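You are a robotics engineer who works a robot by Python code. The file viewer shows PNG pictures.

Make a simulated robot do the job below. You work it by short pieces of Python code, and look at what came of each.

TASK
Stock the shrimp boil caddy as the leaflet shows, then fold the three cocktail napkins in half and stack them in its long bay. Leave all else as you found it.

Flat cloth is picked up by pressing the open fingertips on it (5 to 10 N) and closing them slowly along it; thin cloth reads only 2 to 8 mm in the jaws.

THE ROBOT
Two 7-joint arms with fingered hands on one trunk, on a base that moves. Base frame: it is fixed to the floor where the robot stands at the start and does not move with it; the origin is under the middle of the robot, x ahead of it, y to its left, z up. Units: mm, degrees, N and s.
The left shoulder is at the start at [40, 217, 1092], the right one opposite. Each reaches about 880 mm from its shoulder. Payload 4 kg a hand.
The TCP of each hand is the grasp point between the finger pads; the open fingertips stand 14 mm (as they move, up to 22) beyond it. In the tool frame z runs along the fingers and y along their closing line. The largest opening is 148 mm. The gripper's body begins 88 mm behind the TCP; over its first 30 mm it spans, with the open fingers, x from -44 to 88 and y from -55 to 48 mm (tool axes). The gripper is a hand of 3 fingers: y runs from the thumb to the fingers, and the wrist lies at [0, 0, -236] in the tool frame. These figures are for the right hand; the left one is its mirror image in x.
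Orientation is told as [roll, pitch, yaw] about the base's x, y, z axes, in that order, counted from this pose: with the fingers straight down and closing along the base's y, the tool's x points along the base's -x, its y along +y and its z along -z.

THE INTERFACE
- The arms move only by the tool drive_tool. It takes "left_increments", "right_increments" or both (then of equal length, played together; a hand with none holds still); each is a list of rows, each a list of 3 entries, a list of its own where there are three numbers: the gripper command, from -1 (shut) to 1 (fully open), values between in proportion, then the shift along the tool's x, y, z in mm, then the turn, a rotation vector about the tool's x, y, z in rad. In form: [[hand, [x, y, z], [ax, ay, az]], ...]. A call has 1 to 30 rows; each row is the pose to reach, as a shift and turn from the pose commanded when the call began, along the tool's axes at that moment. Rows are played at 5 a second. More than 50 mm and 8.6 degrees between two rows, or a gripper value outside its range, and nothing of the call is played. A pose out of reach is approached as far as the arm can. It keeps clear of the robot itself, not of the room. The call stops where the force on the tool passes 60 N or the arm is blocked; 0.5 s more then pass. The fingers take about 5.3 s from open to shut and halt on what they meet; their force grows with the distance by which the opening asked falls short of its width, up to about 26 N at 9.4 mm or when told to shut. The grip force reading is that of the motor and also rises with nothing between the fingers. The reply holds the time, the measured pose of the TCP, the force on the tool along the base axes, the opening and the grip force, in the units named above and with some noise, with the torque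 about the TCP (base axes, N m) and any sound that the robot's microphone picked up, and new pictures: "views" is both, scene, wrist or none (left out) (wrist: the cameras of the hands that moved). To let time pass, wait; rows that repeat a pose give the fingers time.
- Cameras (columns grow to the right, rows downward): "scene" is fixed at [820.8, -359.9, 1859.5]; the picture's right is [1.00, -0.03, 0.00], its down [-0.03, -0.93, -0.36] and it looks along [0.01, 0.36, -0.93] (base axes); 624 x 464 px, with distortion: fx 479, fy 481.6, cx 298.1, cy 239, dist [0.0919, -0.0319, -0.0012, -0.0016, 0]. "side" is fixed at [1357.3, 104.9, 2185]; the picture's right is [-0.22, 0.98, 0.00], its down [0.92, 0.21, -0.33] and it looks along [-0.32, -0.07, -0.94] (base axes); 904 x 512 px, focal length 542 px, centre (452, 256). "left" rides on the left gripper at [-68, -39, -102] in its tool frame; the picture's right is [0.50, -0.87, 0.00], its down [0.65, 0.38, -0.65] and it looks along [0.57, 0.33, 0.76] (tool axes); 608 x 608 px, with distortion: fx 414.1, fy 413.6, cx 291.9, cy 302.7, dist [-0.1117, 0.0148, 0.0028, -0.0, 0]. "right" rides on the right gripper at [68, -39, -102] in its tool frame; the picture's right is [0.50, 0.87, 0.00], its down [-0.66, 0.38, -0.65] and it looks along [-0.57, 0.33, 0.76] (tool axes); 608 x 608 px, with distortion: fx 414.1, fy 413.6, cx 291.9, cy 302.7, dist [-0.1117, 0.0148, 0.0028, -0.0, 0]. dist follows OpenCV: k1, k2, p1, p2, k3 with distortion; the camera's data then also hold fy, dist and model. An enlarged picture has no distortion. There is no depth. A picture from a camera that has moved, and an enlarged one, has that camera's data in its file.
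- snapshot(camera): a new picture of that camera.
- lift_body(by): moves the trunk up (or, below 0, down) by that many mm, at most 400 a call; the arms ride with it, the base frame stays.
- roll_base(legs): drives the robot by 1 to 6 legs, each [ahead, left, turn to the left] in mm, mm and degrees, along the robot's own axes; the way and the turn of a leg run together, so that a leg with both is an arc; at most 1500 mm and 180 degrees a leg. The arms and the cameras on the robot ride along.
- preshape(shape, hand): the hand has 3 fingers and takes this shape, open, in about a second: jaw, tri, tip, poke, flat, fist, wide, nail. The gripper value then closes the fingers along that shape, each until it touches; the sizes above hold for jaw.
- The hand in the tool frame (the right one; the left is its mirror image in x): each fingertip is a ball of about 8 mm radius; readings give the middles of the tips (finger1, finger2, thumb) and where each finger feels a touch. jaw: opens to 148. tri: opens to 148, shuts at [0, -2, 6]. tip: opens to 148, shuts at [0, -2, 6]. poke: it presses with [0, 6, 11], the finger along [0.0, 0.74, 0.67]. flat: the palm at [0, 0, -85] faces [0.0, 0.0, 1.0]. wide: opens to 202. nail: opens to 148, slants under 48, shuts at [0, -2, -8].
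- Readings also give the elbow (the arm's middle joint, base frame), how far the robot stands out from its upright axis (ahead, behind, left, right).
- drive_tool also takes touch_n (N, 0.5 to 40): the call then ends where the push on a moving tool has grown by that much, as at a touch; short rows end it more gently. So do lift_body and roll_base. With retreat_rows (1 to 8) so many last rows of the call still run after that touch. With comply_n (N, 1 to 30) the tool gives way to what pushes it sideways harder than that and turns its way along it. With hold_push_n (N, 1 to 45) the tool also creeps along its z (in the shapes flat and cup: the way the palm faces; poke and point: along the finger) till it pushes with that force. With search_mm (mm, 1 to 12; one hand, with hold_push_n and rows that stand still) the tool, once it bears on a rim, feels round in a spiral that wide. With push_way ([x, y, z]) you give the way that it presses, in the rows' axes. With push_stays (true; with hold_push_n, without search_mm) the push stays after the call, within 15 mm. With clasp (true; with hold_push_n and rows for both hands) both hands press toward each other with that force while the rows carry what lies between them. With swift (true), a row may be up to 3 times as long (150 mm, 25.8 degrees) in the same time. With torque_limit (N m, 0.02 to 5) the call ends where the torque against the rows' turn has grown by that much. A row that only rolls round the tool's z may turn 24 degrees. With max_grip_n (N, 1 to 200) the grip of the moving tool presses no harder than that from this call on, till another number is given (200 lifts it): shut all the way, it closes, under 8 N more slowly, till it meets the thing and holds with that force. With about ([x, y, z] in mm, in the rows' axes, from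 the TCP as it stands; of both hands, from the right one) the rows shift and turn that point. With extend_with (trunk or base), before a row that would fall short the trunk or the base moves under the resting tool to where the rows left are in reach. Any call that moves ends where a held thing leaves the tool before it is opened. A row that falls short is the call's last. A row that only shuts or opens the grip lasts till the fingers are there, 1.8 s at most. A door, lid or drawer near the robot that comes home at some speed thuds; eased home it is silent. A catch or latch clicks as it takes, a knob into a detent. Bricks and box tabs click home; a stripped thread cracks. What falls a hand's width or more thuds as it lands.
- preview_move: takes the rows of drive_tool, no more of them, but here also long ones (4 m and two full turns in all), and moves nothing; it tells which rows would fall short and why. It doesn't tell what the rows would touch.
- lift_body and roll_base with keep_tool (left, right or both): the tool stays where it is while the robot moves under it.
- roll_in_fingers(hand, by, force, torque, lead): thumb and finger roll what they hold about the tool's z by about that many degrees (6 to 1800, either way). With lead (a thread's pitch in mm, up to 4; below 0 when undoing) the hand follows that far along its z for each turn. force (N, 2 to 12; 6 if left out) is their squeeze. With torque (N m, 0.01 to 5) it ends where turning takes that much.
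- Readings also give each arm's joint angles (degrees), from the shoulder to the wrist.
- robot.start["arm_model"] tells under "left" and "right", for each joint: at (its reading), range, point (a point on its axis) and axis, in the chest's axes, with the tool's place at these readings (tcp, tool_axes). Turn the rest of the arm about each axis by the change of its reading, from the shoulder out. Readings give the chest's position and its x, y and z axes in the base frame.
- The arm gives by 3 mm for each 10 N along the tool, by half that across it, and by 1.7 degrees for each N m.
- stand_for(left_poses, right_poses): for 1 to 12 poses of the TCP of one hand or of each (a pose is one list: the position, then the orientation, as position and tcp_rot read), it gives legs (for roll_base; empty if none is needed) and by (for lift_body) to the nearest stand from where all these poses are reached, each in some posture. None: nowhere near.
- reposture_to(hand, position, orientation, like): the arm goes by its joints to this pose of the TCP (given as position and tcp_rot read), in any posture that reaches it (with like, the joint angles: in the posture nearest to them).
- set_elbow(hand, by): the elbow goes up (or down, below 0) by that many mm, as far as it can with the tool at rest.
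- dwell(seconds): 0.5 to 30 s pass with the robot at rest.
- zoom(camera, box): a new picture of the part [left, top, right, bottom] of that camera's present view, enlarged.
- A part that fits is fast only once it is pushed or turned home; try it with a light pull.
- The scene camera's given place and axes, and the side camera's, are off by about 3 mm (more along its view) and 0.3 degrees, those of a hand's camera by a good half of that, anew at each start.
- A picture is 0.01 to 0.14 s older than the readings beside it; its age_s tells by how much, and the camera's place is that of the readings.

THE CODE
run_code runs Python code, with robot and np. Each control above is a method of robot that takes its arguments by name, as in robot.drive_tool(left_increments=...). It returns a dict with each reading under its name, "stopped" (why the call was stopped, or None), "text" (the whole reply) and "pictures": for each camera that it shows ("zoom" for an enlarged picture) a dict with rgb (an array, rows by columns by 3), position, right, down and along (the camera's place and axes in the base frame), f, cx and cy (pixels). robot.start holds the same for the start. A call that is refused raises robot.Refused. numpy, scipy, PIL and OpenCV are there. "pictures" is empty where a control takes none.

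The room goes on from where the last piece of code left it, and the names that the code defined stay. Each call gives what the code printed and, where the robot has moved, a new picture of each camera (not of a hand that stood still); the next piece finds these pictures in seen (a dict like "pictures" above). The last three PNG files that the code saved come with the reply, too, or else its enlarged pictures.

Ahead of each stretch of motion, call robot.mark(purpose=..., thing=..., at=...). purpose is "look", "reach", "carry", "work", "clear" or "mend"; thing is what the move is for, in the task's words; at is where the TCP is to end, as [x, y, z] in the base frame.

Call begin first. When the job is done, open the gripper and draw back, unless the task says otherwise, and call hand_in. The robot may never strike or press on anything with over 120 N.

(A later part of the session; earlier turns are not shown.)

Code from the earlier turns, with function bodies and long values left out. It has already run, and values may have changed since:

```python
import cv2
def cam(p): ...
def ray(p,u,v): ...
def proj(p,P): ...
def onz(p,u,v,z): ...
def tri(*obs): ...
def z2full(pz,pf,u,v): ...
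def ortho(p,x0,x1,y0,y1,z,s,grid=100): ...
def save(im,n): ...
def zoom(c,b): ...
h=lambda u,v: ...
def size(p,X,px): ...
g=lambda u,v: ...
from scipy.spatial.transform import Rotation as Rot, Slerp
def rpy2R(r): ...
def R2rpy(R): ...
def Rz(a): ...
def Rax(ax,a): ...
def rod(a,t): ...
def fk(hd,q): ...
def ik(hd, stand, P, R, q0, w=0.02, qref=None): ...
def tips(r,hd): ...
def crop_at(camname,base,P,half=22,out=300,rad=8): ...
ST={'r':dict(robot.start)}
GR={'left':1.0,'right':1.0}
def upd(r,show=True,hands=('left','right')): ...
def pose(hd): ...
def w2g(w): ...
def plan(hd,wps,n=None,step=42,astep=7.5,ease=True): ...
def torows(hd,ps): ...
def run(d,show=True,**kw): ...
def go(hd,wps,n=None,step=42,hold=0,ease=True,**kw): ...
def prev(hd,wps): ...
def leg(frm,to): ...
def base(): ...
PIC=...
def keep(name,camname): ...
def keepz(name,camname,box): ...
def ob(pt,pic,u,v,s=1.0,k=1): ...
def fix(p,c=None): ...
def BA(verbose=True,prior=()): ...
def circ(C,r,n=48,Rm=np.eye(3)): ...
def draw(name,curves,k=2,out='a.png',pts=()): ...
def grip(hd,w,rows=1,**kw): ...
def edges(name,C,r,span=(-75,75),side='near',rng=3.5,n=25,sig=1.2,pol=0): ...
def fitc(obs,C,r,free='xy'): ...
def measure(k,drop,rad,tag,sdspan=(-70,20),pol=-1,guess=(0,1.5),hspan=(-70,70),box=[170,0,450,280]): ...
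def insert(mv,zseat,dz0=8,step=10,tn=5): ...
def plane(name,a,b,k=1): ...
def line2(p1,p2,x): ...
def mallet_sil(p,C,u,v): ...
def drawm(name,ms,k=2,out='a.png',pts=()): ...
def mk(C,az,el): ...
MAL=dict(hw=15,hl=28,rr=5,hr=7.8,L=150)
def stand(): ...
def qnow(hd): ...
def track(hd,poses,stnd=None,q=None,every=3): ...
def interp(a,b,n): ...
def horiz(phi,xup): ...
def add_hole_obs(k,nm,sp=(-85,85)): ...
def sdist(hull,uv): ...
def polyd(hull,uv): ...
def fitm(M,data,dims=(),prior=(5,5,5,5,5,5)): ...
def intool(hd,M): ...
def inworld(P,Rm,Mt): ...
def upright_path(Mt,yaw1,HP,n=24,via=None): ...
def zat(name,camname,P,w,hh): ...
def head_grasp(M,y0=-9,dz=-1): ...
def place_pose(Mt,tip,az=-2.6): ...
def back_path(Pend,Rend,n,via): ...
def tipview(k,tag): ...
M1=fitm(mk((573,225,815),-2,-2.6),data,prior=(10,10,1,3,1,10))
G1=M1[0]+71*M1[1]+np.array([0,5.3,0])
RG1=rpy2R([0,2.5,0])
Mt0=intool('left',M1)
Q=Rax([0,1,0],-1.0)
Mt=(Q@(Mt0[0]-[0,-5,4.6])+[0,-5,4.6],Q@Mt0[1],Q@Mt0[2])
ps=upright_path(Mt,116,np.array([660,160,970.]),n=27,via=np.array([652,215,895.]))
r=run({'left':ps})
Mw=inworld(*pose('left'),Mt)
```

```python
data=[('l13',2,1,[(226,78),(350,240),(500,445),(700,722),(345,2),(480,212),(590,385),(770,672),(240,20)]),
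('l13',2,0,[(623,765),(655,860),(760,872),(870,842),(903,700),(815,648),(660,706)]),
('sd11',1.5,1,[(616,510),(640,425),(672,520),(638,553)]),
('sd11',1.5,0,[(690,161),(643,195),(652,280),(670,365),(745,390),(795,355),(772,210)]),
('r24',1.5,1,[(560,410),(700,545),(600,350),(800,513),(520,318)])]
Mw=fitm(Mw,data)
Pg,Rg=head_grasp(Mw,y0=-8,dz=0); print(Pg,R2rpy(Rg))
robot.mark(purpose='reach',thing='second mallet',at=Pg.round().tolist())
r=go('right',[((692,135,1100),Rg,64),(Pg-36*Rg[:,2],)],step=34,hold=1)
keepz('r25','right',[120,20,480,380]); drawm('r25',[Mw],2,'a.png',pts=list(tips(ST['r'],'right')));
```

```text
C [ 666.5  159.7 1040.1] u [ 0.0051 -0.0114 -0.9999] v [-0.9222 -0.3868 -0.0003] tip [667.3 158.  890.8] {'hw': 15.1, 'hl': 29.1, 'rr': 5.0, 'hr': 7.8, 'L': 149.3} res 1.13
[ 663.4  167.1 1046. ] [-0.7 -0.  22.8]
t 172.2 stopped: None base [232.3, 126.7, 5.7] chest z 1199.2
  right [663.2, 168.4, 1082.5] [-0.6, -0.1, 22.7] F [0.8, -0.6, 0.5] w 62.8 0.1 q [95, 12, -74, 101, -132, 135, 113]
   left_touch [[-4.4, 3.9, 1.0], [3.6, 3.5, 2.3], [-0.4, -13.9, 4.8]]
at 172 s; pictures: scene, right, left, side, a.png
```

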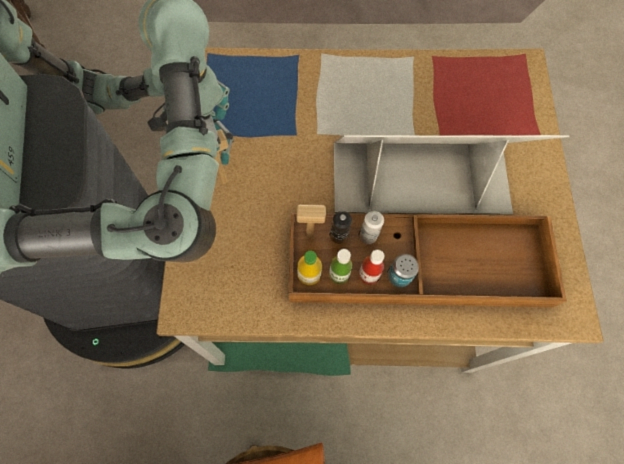

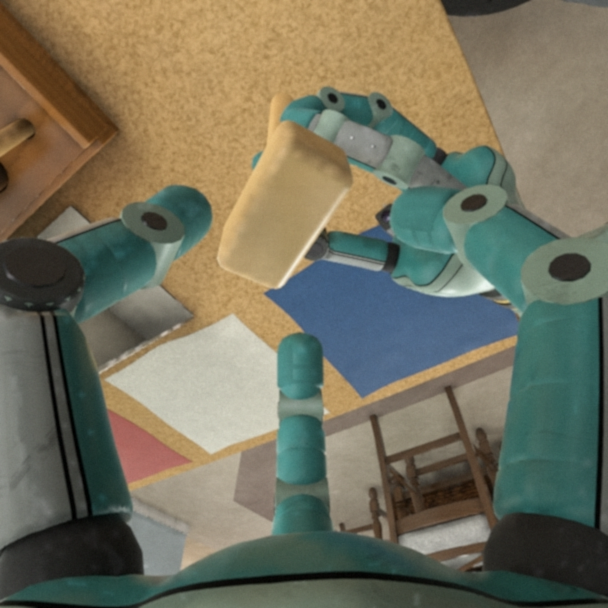

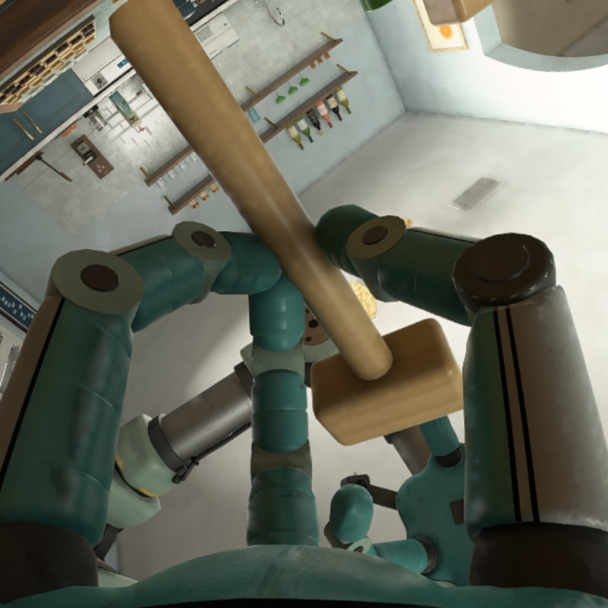

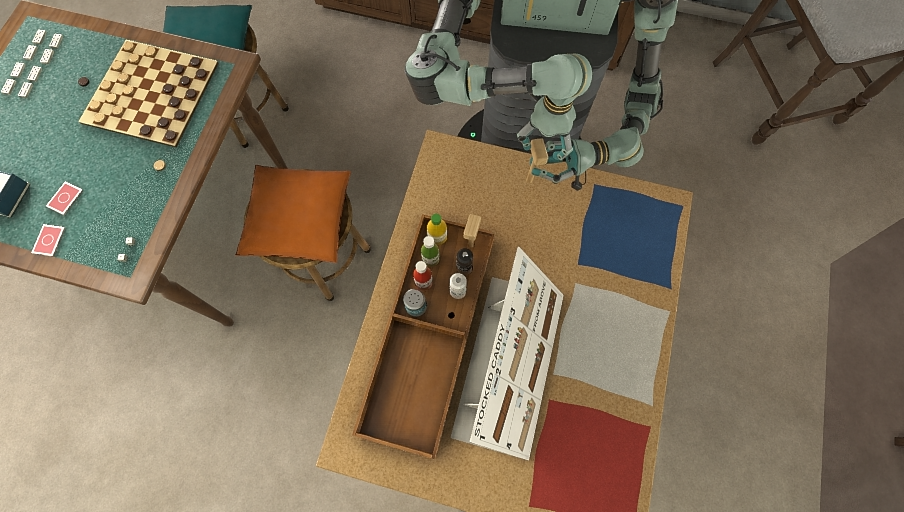

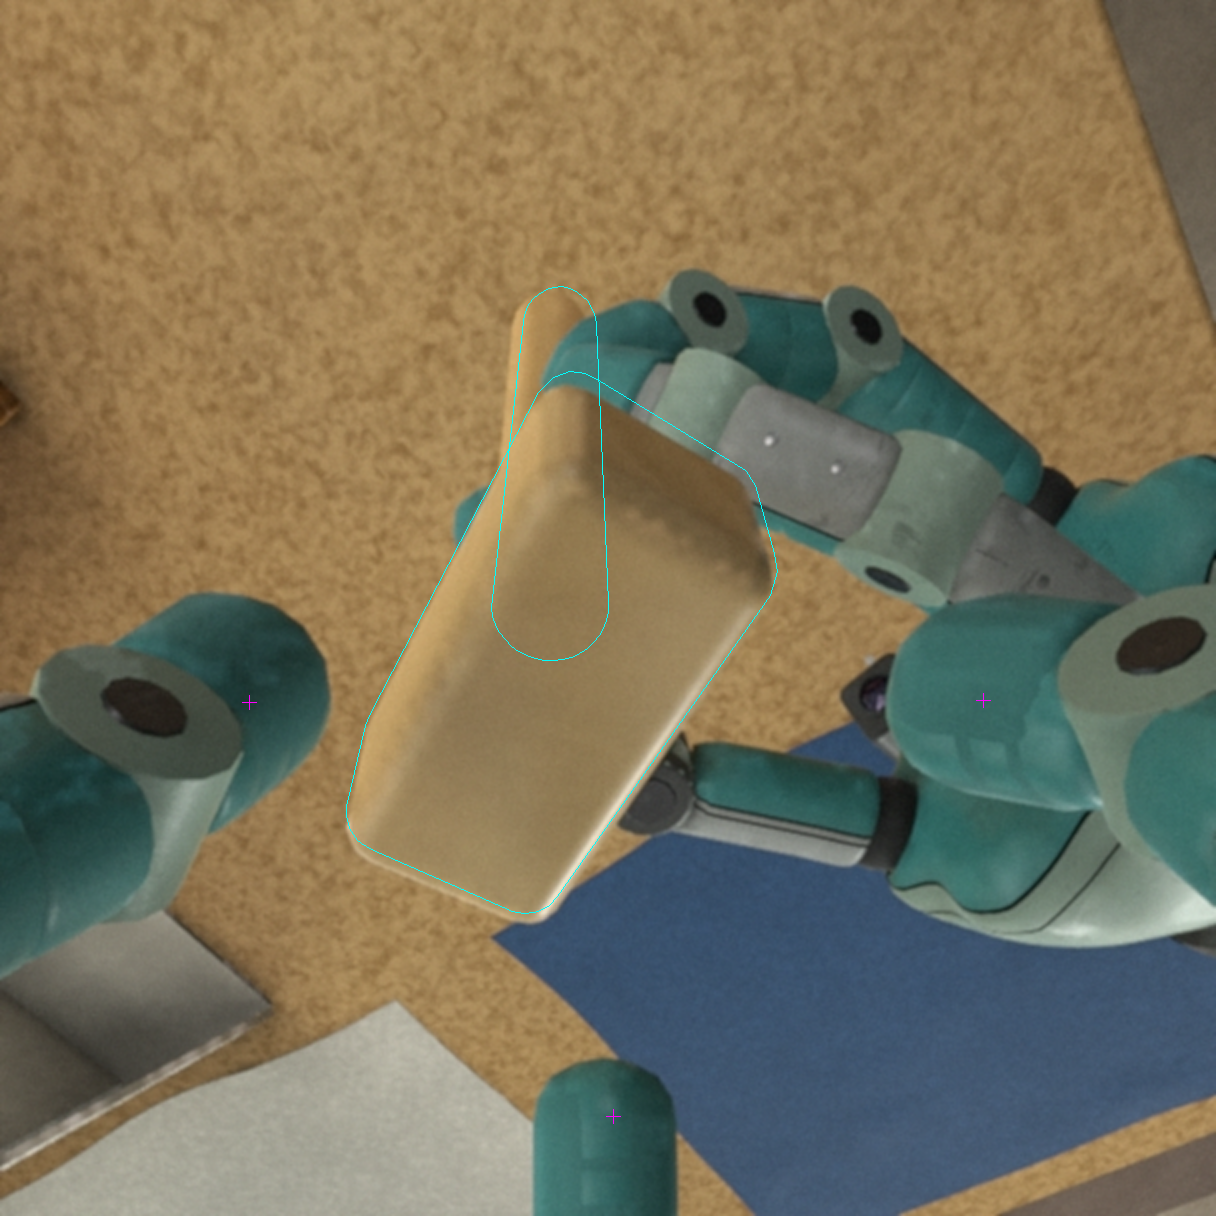

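```python
Mw=(Mw[0]-1.1*Rg[:,0]+0.6*Rg[:,1]+[0,0,.7],Mw[1],Mw[2])
Pg,Rg=head_grasp(Mw,y0=-8.3,dz=-0.7)
r=go('right',[(Pg-20*Rg[:,2],Rg),(Pg,)],step=16,hold=1)
r=grip('right',34,2)
if r['right_gripper_force']>5 and all(t is not None for t in r.get('right_touch',[None])):
    robot.mark(purpose='clear',thing='second mallet',at=pose('left')[0].round().tolist())
    r=grip('left',48,1); print(r['right_grip_width'],r['right_gripper_force'],r['right_fingertips'])
keepz('r26','right',[120,60,480,420]); zat('sd12','side',Mw[0]+60*Mw[1],150,86)
drawm('r26',[Mw],1.5,'a.png');drawm('sd12',[Mw],1,'c.png');
```

```text
t 173.5 stopped: None base [232.3, 126.7, 5.7] chest z 1199.2
  right [664.4, 167.0, 1045.3] [-0.6, -0.1, 22.7] F [0.8, -0.7, 0.7] w 62.8 0.0 q [91, 13, -76, 103, -135, 132, 115]
   left_touch [[-4.4, 3.7, 2.0], [3.3, 4.3, 1.4], [-0.4, -14.2, 5.0]]
t 174.9 stopped: None base [232.3, 126.7, 5.7] chest z 1199.2
  right [664.4, 167.1, 1045.3] [-0.6, -0.1, 22.7] F [0.1, -0.4, 0.5] w 36.3 7.9 q [91, 13, -76, 103, -135, 132, 115]
   left_touch [[-4.9, 4.9, 2.8], [4.1, 3.8, 1.8], [0.7, -14.3, 5.3]]
   right_touch [[14.6, 5.7, 2.8], [-14.2, 6.2, 1.6], [0.6, -24.3, 6.1]]
  tips [[14.5, 12.0, 3.3], [-13.7, 12.3, 2.0], [0.4, -28.3, 5.9]]
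t 176.1 stopped: None base [232.3, 126.7, 5.7] chest z 1199.2
  left [660.2, 160.4, 969.6] [162.6, 89.2, -83.1] F [0.5, -1.6, 3.3] w 50.4 0.0 q [7, 14, -13, 118, -113, 66, 20]
   right_touch [[15.2, 6.6, 3.0], [-14.5, 7.2, 3.2], [0.4, -22.6, 6.7]]
  tips [[-28.3, 16.9, 5.9], [28.0, 17.6, 6.4], [-0.6, -31.7, 5.8]]
37.3 8.7 [[15.1, 13.7, 2.5], [-15.1, 12.9, 3.0], [-0.2, -28.2, 5.9]]
at 176 s; pictures: scene, right, left, side, a.png, c.png
```

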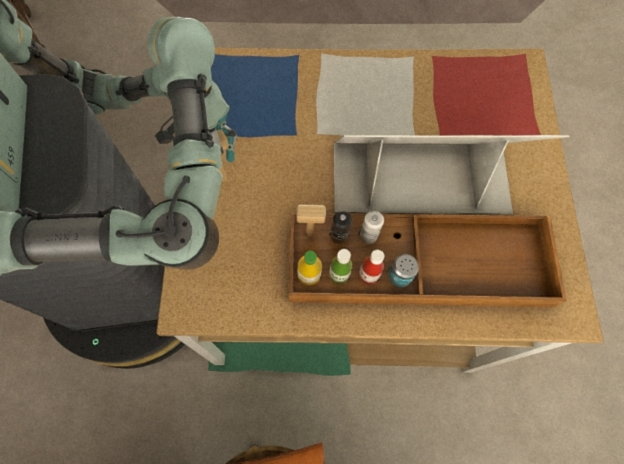

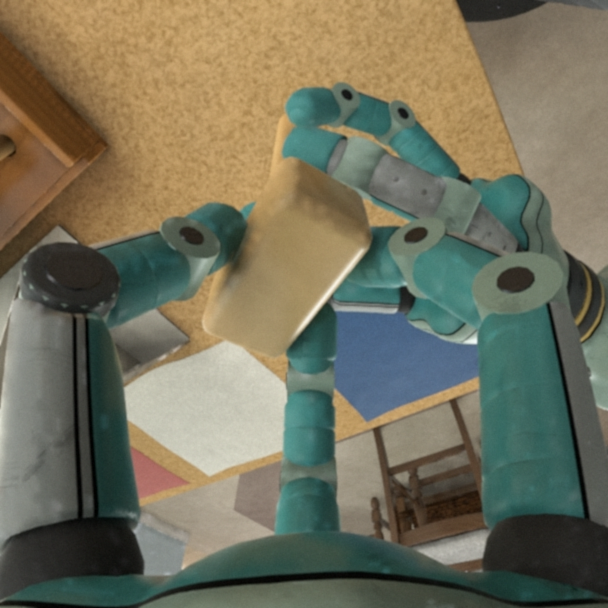

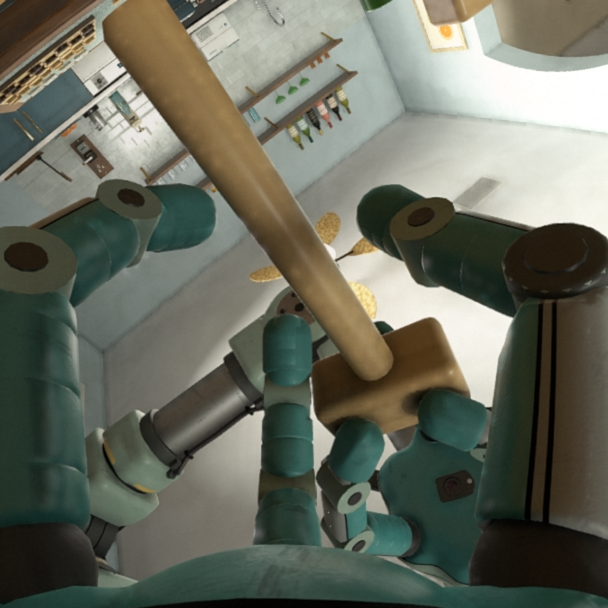

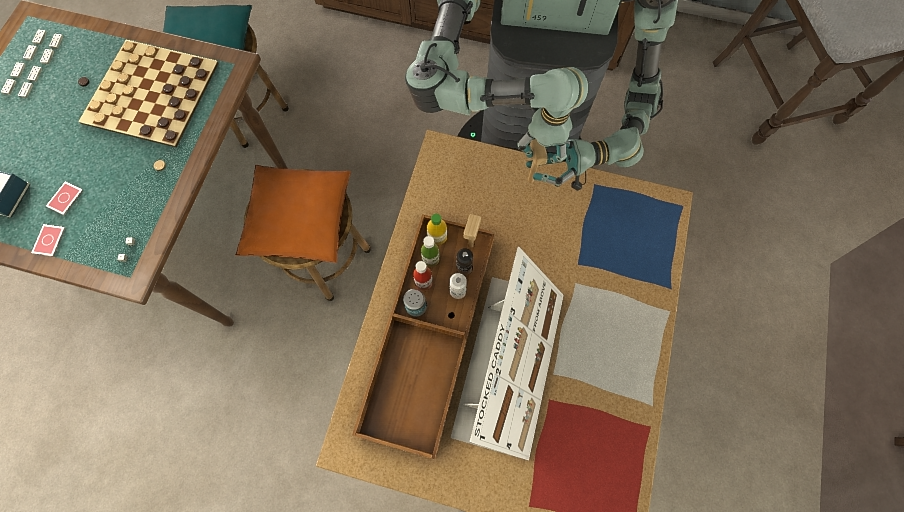

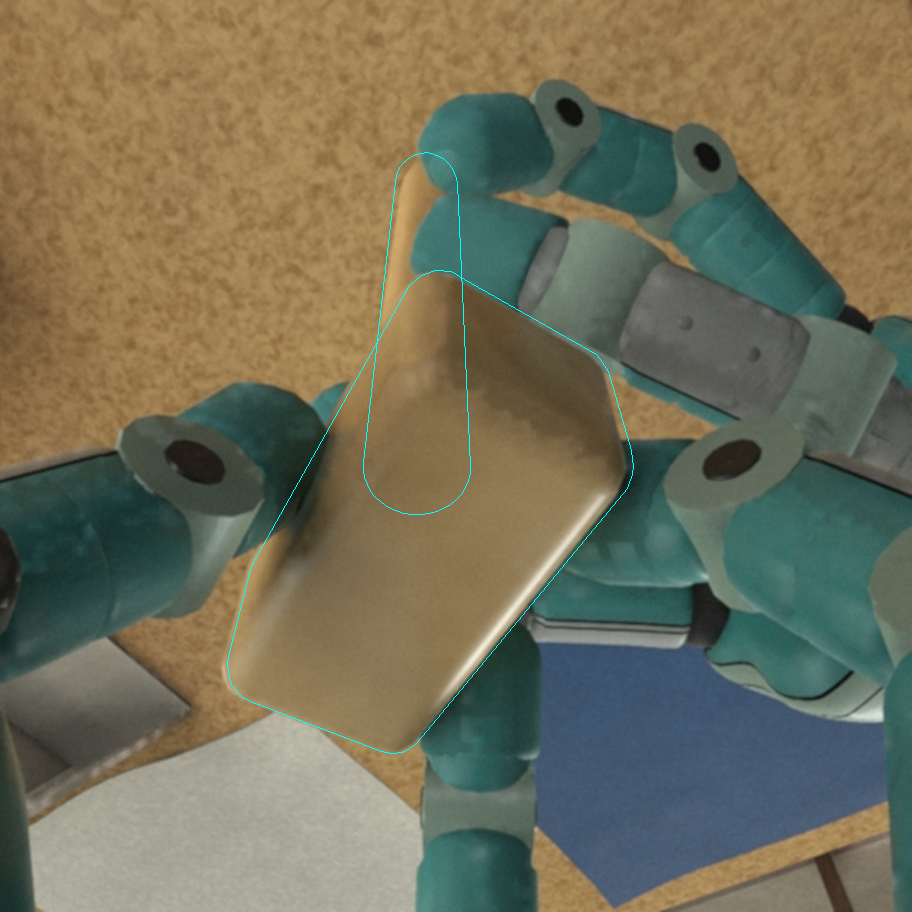

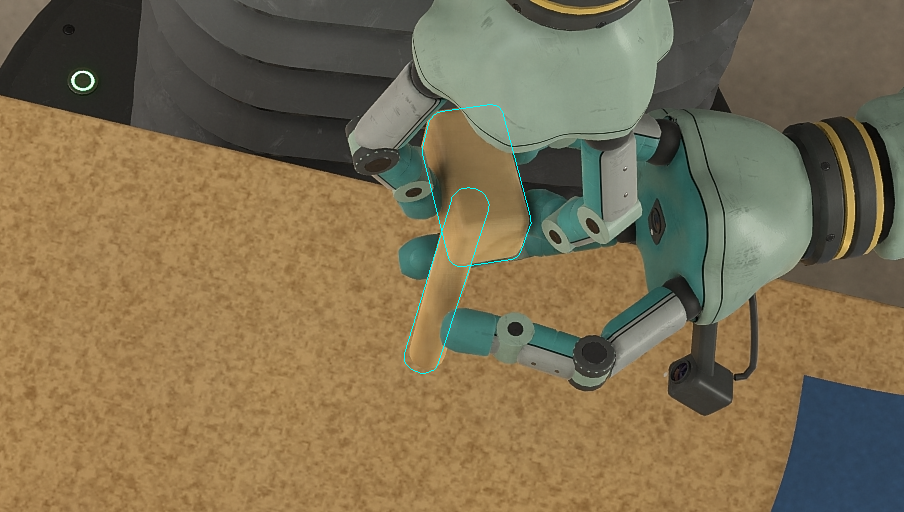

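```python
MtR=intool('right',Mw); print(MtR[0],MtR[1]*100)
Q=Rax([1,0,0],-1.5); MtR=(MtR[0],Q@MtR[1],Q@MtR[2])
Ph,Rh=place_pose(MtR,[1056.8,33,856]); print(Ph,R2rpy(Rh))
P,Rm=pose('right'); zl=pose('left')[1][:,2]
psR=plan('right',[(P+38*zl*[1,1,0],),((740,45,1100),Rh),((785,10,1114),)],n=15,step=30)
psL=[pose('left')+(GR['left'],)]*4+back_path(np.array([617,310,1000.]),rpy2R([0,0,35.7]),19,np.array([630,240,975.]))
psL=[(p,r_,w2g(32) if i>6 else g_) for i,(p,r_,g_) in enumerate(psL)]
print(max(np.degrees(Rot.from_matrix(a[1].T@b[1]).magnitude()) for a,b in zip(psL,psL[1:])))
robot.mark(purpose='carry',thing='second mallet',at=(Ph-[0,0,45]).round().tolist())
r=run({'right':psR,'left':psL})
keep('r27','right')
r=upd(robot.roll_base(legs=[leg(base(),(212,8,71))],keep_tool='right'))
keep('r28','right'); print(r['right_elbow'])
save(PIC['r27']['rgb'][::-1,::-1].copy(),'a.png')
```

```text
[ 0.2 -7.4  4.2] [ -0.4   0.5 100. ]
[1057.3   40.5 1009.3] [-1.8  0.2 -2.7]
7.708927887141939
t 181.3 stopped: None base [232.3, 126.7, 5.7] chest z 1199.5
  right [785.3, 9.3, 1113.6] [-1.6, 0.3, -2.5] F [0.4, 0.2, 0.0] w 37.0 8.9 q [102, 29, -81, 84, -134, 137, 103]
  left [617.0, 309.8, 1000.5] [0.1, -0.3, 35.5] F [0.1, -0.6, -0.1] w 32.0 0.1 q [86, 37, -76, 124, -132, 126, -18]
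   right_touch [[14.8, 7.2, 2.7], [-15.0, 7.4, 3.7], [0.2, -23.4, 6.2]]
t 187.9 stopped: None base [203.3, 43.8, 49.5] chest z 1199.5
  left [350.4, 447.8, 1000.9] [0.1, -0.3, 79.8] F [-0.4, 0.3, 0.6] w 32.0 0.0 q [86, 37, -76, 123, -132, 126, -19]
  right [784.4, 9.9, 1114.0] [-1.7, 0.1, -2.4] F [0.8, 0.2, -0.2] w 37.0 8.5 q [113, 81, -86, 110, -142, 153, 109]
   right_touch [[14.5, 6.7, 3.1], [-14.5, 6.5, 3.1], [-0.7, -22.0, 5.7]]
[714.0, -231.0, 1236.0]
at 188 s; pictures: scene, right, left, side, a.png
```

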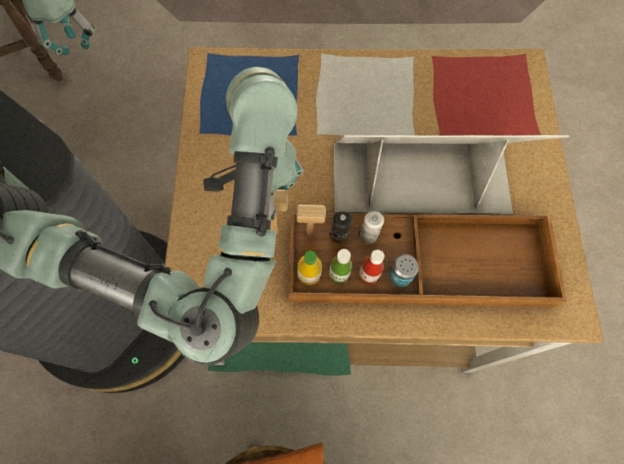

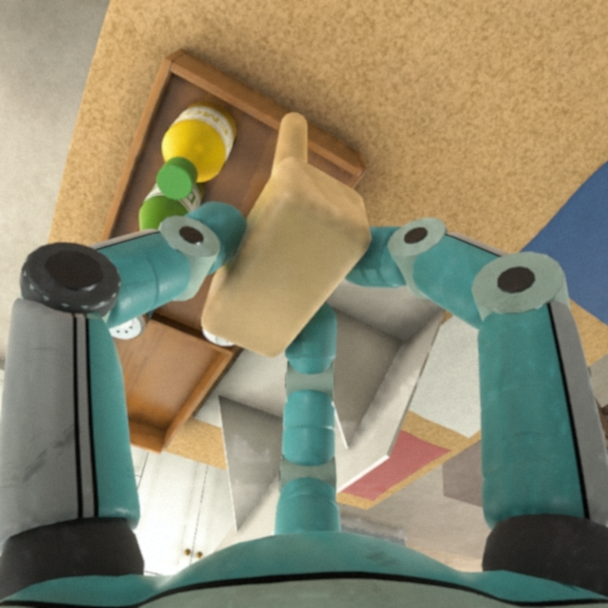

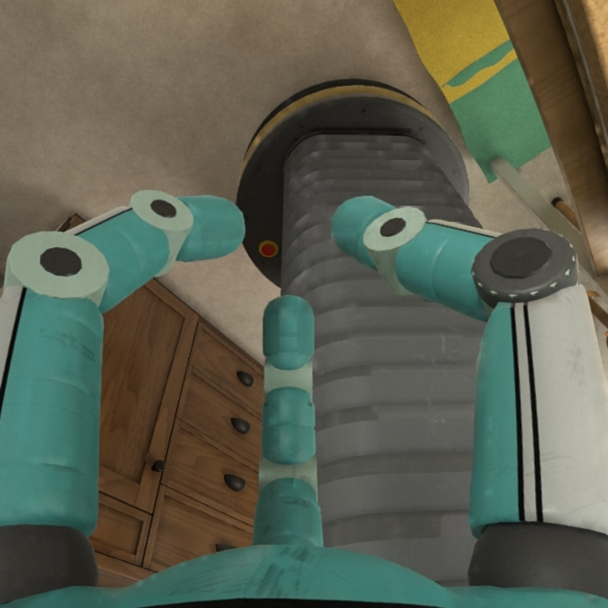

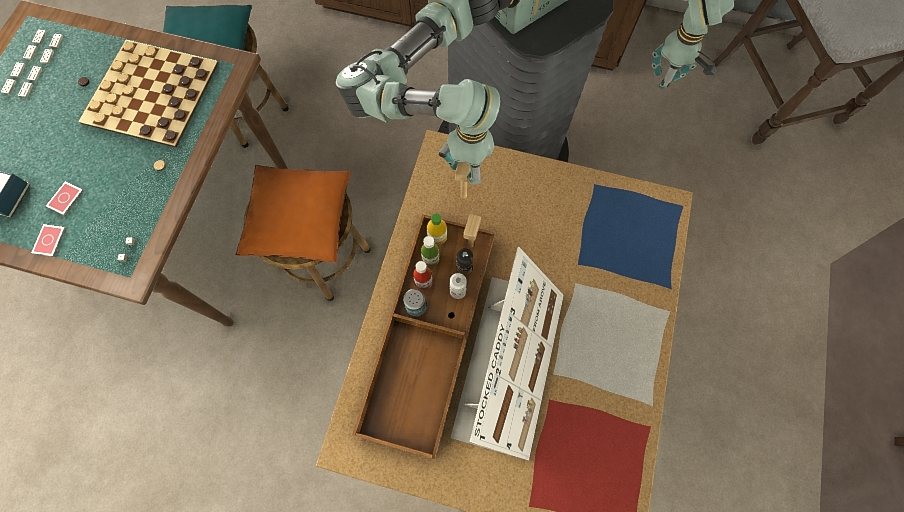

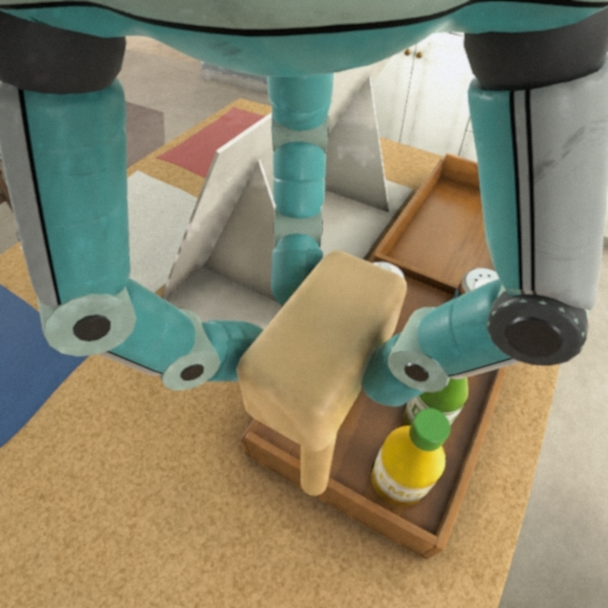

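```python
print(ST['last']['text'][-400:])
r=go('right',[((860,3,1114),Rh),((965,8,1113),)],step=32)
r=upd(robot.roll_base(legs=[leg(base(),(212,8,71))],keep_tool='right')); print(r['text'][-300:])
keep('r29','right')
wp=[((1015,22,1112),Rh),((1048,37,1090),),(Ph+[-1,0,35],),(Ph,)]
prev('right',wp)
track('right',[p[:2] for p in plan('right',wp,step=25)],every=2)
```

```text
1], [-0.7, -22.0, 5.7]]
right_joint angles: [112.8, 80.9, -86.3, 109.7, -141.9, 153.3, 109.0]
right_elbow: [714.0, -231.0, 1236.0]
trunk travel left (down, up): [-371.0, 135.0]
robot x, y, heading: [203.3, 43.8, 49.5]
stands out: [510.0, 280.0, 480.0, 640.0]
chest position: [203.6, 49.9, 1199.5]
chest axes: [[0.6464, 0.763, -0.0033], [-0.763, 0.6464, 0.0011], [0.003, 0.0018, 1.0]]
cut short: leg 1
t 190.7 stopped: None base [203.3, 43.8, 49.5] chest z 1199.9
  right [964.3, 9.5, 1112.9] [-1.7, 0.2, -2.4] F [0.6, -0.1, -0.5] w 37.0 8.3 q [117, 65, -104, 58, -138, 135, 83]
   right_touch [[14.6, 7.5, 3.5], [-15.4, 6.7, 2.9], [1.2, -23.2, 6.1]]
t 193.3 stopped: None base [200.7, 26.1, 63.6] chest z 1199.9
  left [256.4, 448.6, 1000.9] [0.1, -0.3, 93.4] F [-0.6, -0.5, 0.1] w 32.0 0.1 q [85, 37, -76, 123, -132, 126, -19]
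  right [963.8, 10.0, 1113.1] [-1.7, 0.3, -2.5] F [0.7, 0.1, -0.2] w 37.0 8.2 q [138, 83, -114, 68, -160, 153, 74]
   right_touch [[14.7, 7.4, 2.2], [-15.1, 7.3, 3.3], [-0.1, -23.1, 6.5]]
bow: [762.0, -149.0, 1243.0]
trunk travel left (down, up): [-371.0, 134.0]
robot x, y, heading: [200.7, 26.1, 63.6]
stands out: [510.0, 280.0, 480.0, 740.0]
chest position: [207.7, 27.0, 1199.9]
chest axes: [[0.4491, 0.8935, -0.0032], [-0.8935, 0.4491, 0.0019], [0.0031, 0.002, 1.0]]
cut short: leg 1
right hand would fall short: row 4 (row 4: the arm is stretched; short by 32.0 mm and 0.0 degrees; the last pose is in reach with the trunk moved by 50.0 mm; with extend_with the robot looks for a place from which the rows are in reach)
right fingertips at the last pose, as now bent (base frame): [[1043.0, 53.0, 1006.0], [1073.0, 52.0, 1006.0], [1056.0, 12.0, 1005.0]]
   0 [ 971.   11. 1113.] [ 134.   81. -113.   62. -156.  148.   74.] 0.0 elbow [ 760. -135. 1250.]
   2 [1013.   21. 1112.] [ 124.   72. -109.   41. -148.  137.   70.] 0.0 elbow [ 768.  -79. 1271.]
   4 [1050.   38. 1086.] [ 110.   59. -102.   11. -140.  126.   62.] 8.4 elbow [ 768.    9. 1268.]
   5 [1055.   40. 1061.] [ 106.   60. -100.   11. -137.  122.   64.] 9.4 elbow [ 770.   10. 1254.]
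   6 [1057.   40. 1035.] [ 102.   60.  -97.   11. -134.  118.   66.] 8.3 elbow [ 772.   10. 1240.]
   7 [1057.   40. 1016.] [  98.   61.  -95.   11. -132.  116.   67.] 7.4 elbow [ 773.   10. 1229.]
   8 [1057.   40. 1009.] [  97.   61.  -94.   11. -131.  115.   68.] 7.0 elbow [ 773.   10. 1226.]
at 193 s; pictures: scene, right, left, side
```

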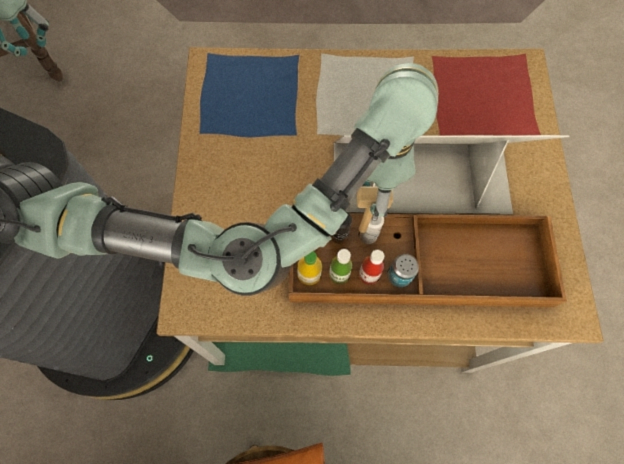

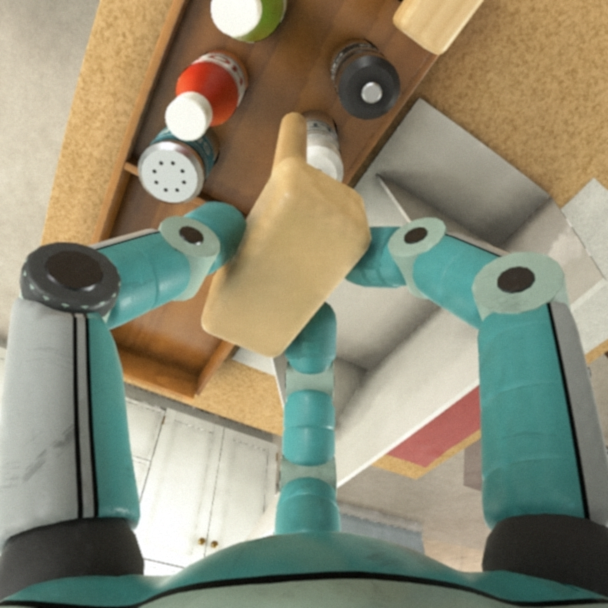

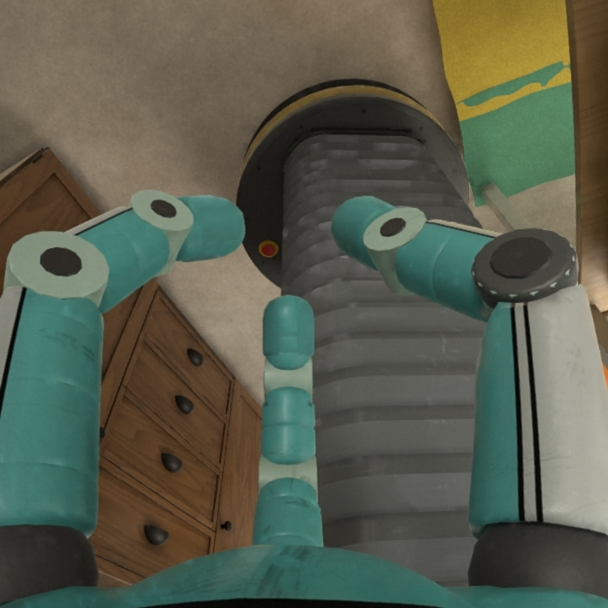

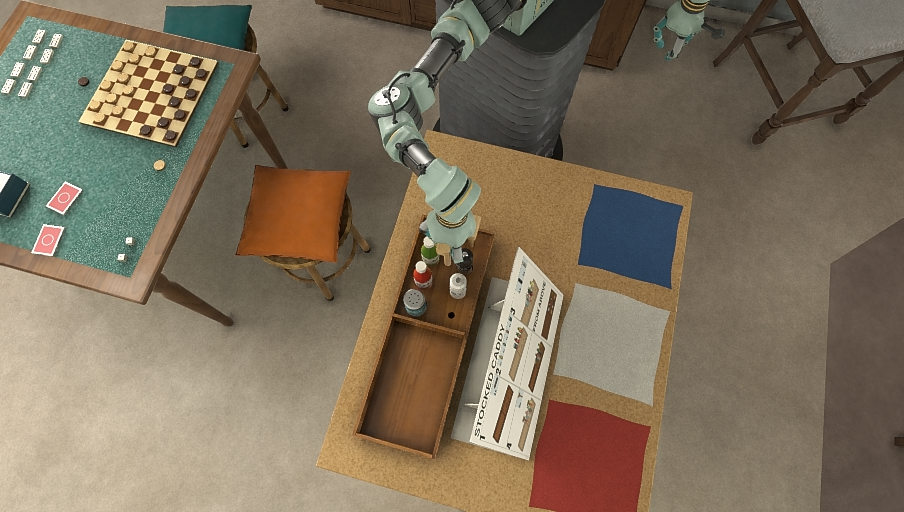

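```python
r=upd(robot.roll_base(legs=[leg(base(),(213,-15,70))]))
wp=[((1018,42,1112),Rh),((1044,41,1088),),(Ph+[-2,0,40],),(Ph,)]
prev('right',wp)
track('right',[p[:2] for p in plan('right',wp,step=25)],every=2)
```

```text
t 195.2 stopped: None base [213.8, -16.1, 69.5] chest z 1199.9
  left [220.1, 412.5, 1000.2] [0.1, -0.2, 99.9] F [-0.4, 0.2, 0.0] w 32.0 0.0 q [85, 37, -76, 123, -132, 126, -19]
  right [972.3, 55.8, 1113.4] [-1.8, 0.3, 3.9] F [1.0, 0.0, -0.3] w 37.0 8.4 q [137, 83, -114, 68, -160, 153, 74]
   right_touch [[15.7, 6.9, 2.9], [-14.6, 7.0, 3.2], [0.7, -23.5, 6.1]]
every row is in reach
right fingertips at the last pose, as now bent (base frame): [[1043.0, 52.0, 1006.0], [1073.0, 51.0, 1006.0], [1056.0, 11.0, 1004.0]]
   0 [ 979.   53. 1113.] [ 133.   81. -112.   63. -155.  148.   76.] 0.0 elbow [ 787. -117. 1251.]
   2 [1017.   42. 1112.] [ 128.   76. -110.   46. -151.  141.   75.] 0.0 elbow [ 789.  -87. 1264.]
   4 [1048.   41. 1079.] [ 115.   70. -105.   28. -142.  129.   71.] 0.0 elbow [ 791.  -42. 1260.]
   6 [1057.   40. 1033.] [ 105.   70. -100.   25. -135.  121.   75.] 0.0 elbow [ 793.  -37. 1237.]
   8 [1057.   40. 1009.] [ 101.   71.  -98.   27. -132.  117.   78.] 0.0 elbow [ 794.  -41. 1224.]
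at 195 s; pictures: scene, right, left, side
```

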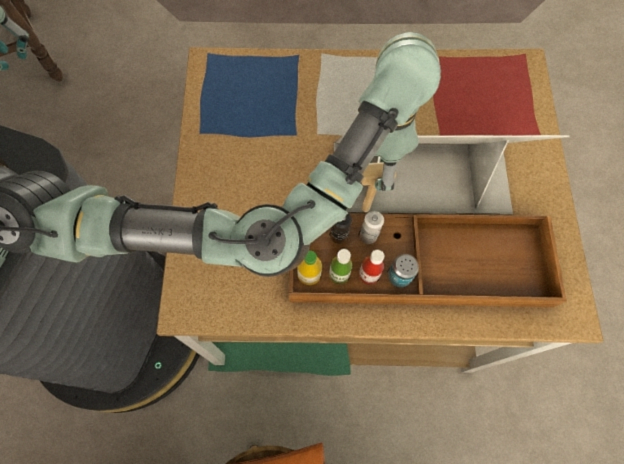

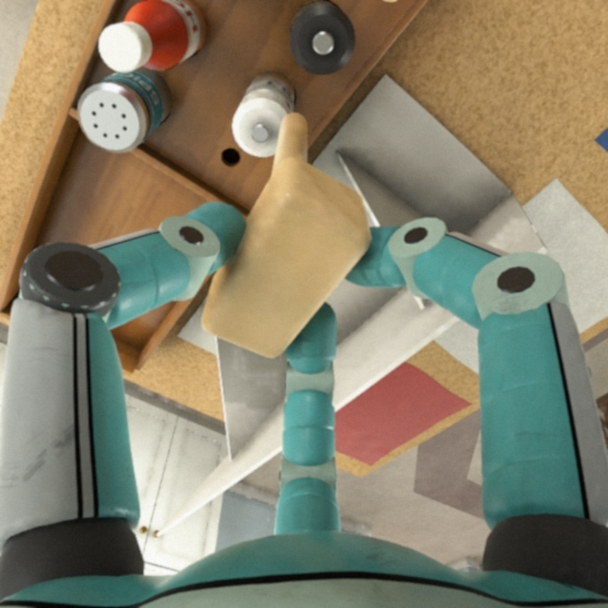

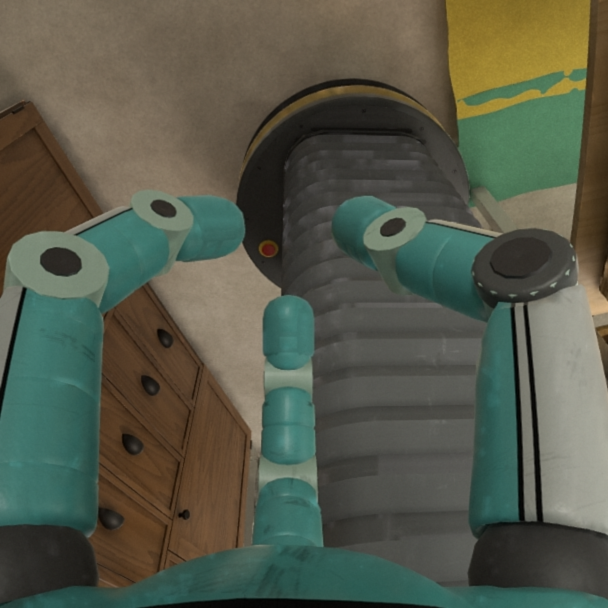

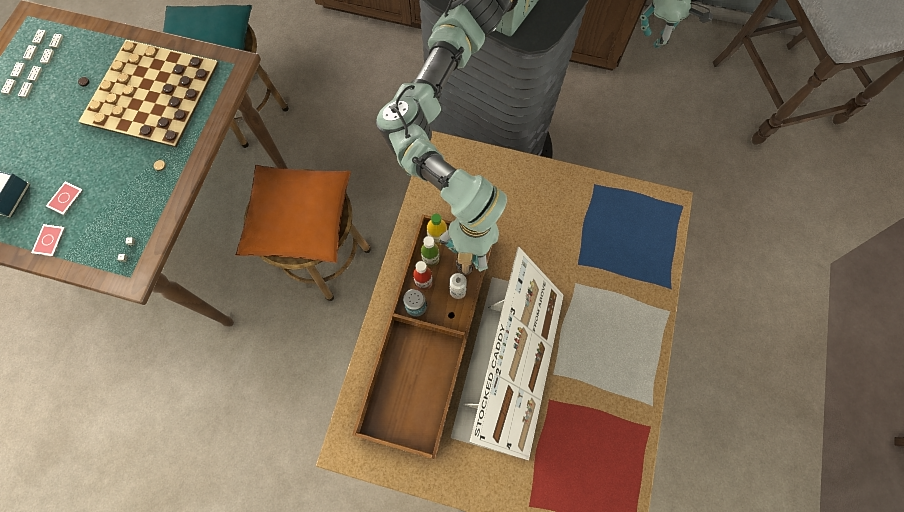

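```python
keep('r30','right')
wp=[((1022,42,1112),Rh),((1046,41,1088),),(Ph+[-2,0,40],),(Ph-[0,0,2],)]
r=go('right',wp,step=25,hold=1)
tipview('m2','t2')
```

```text
t 197.5 stopped: None base [213.8, -16.1, 69.5] chest z 1199.8
  right [1058.1, 39.4, 1007.3] [-1.9, 0.3, -2.6] F [0.5, 0.1, 0.1] w 37.0 8.5 q [107, 75, -107, 35, -127, 116, 82]
   right_touch [[14.8, 6.7, 3.0], [-14.9, 7.0, 3.0], [-0.1, -22.9, 5.9]]
tip [1057.4   31.6  854. ]
t2r k 1 crop origin 106 114
t2d k 2 crop origin 719 326
t2c k 2 crop origin 433 264
at 197 s; pictures: scene, right, side, a.png
```

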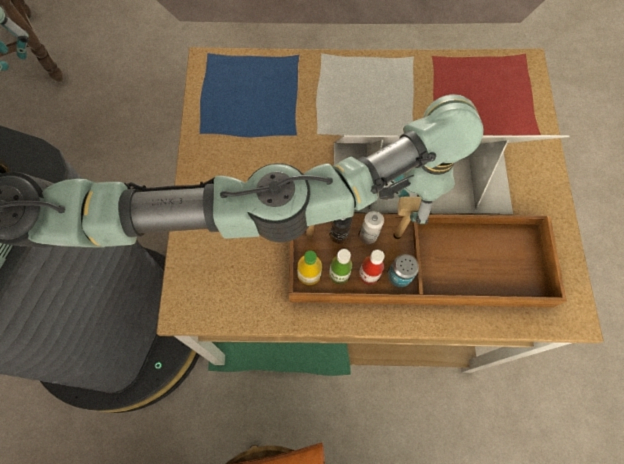

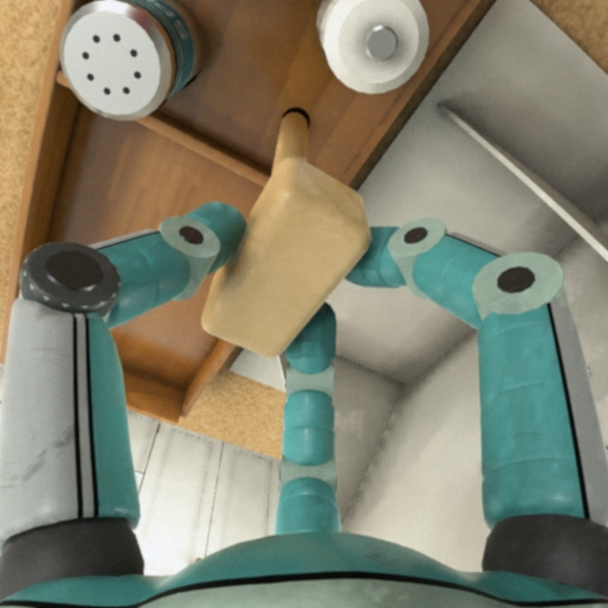

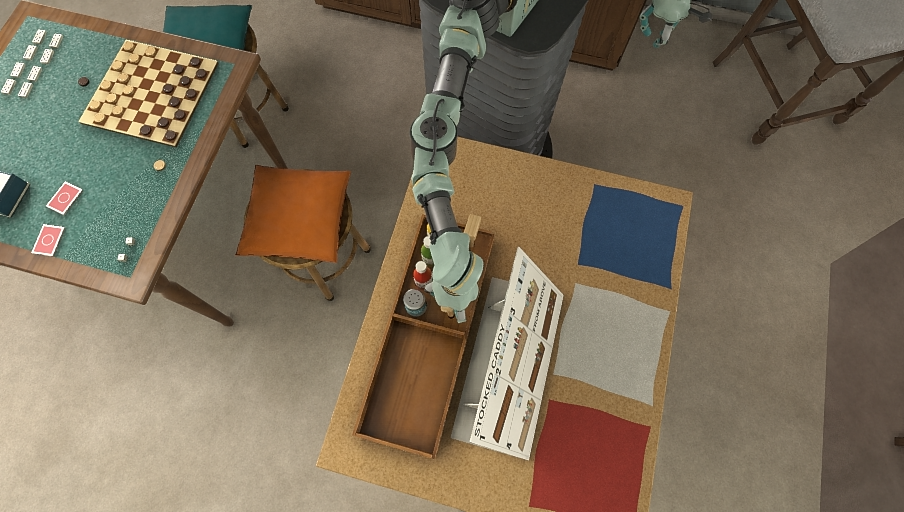

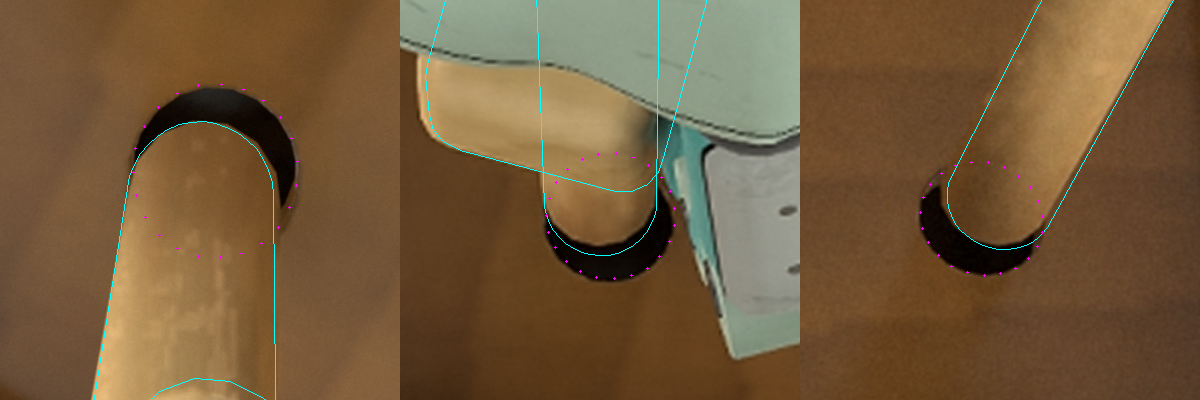

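```python
P,Rm=pose('right')
r=go('right',[((P[0]-.1,P[1]+1.4,P[2]-5),),((P[0]-.1,P[1]+1.4,955),)],step=8,ease=False,touch_n=3.5); print(r['right_fingertips'])
Mw=inworld(*pose('right'),MtR); print('tip',Mw[0]+MAL['L']*Mw[1])
for nm in ('r29','r30'): print(nm,PIC[nm]['position'])
save(np.hstack([cv2.resize(PIC[n]['rgb'][360:600,100:440][::-1,::-1],None,fx=2,fy=2,interpolation=cv2.INTER_CUBIC) for n in ('r28','r29')]),'a.png')
```

```text
t 200.2 stopped: stopped in row 7 (right hand): the force on the tool changed by as much as was asked; the commanded pose now lies on the row's line, as far along as the tool got base [213.8, -16.1, 69.5] chest z 1199.8
  right [1058.3, 40.8, 963.0] [-1.9, 0.3, -2.6] F [0.8, 0.4, 1.1] w 37.0 7.9 q [98, 76, -104, 36, -120, 108, 87]
   right_touch [[15.1, 6.5, 3.4], [-14.5, 7.5, 3.4], [0.2, -23.0, 6.1]]
[[15.1, 13.7, 2.5], [-15.1, 12.9, 3.0], [-0.2, -28.2, 5.9]]
tip [1057.6   33.   809.7]
r29 [ 896.2  -23.5 1217.2]
r30 [ 908.6   14.9 1217.5]
at 200 s; pictures: scene, right, side, a.png
```

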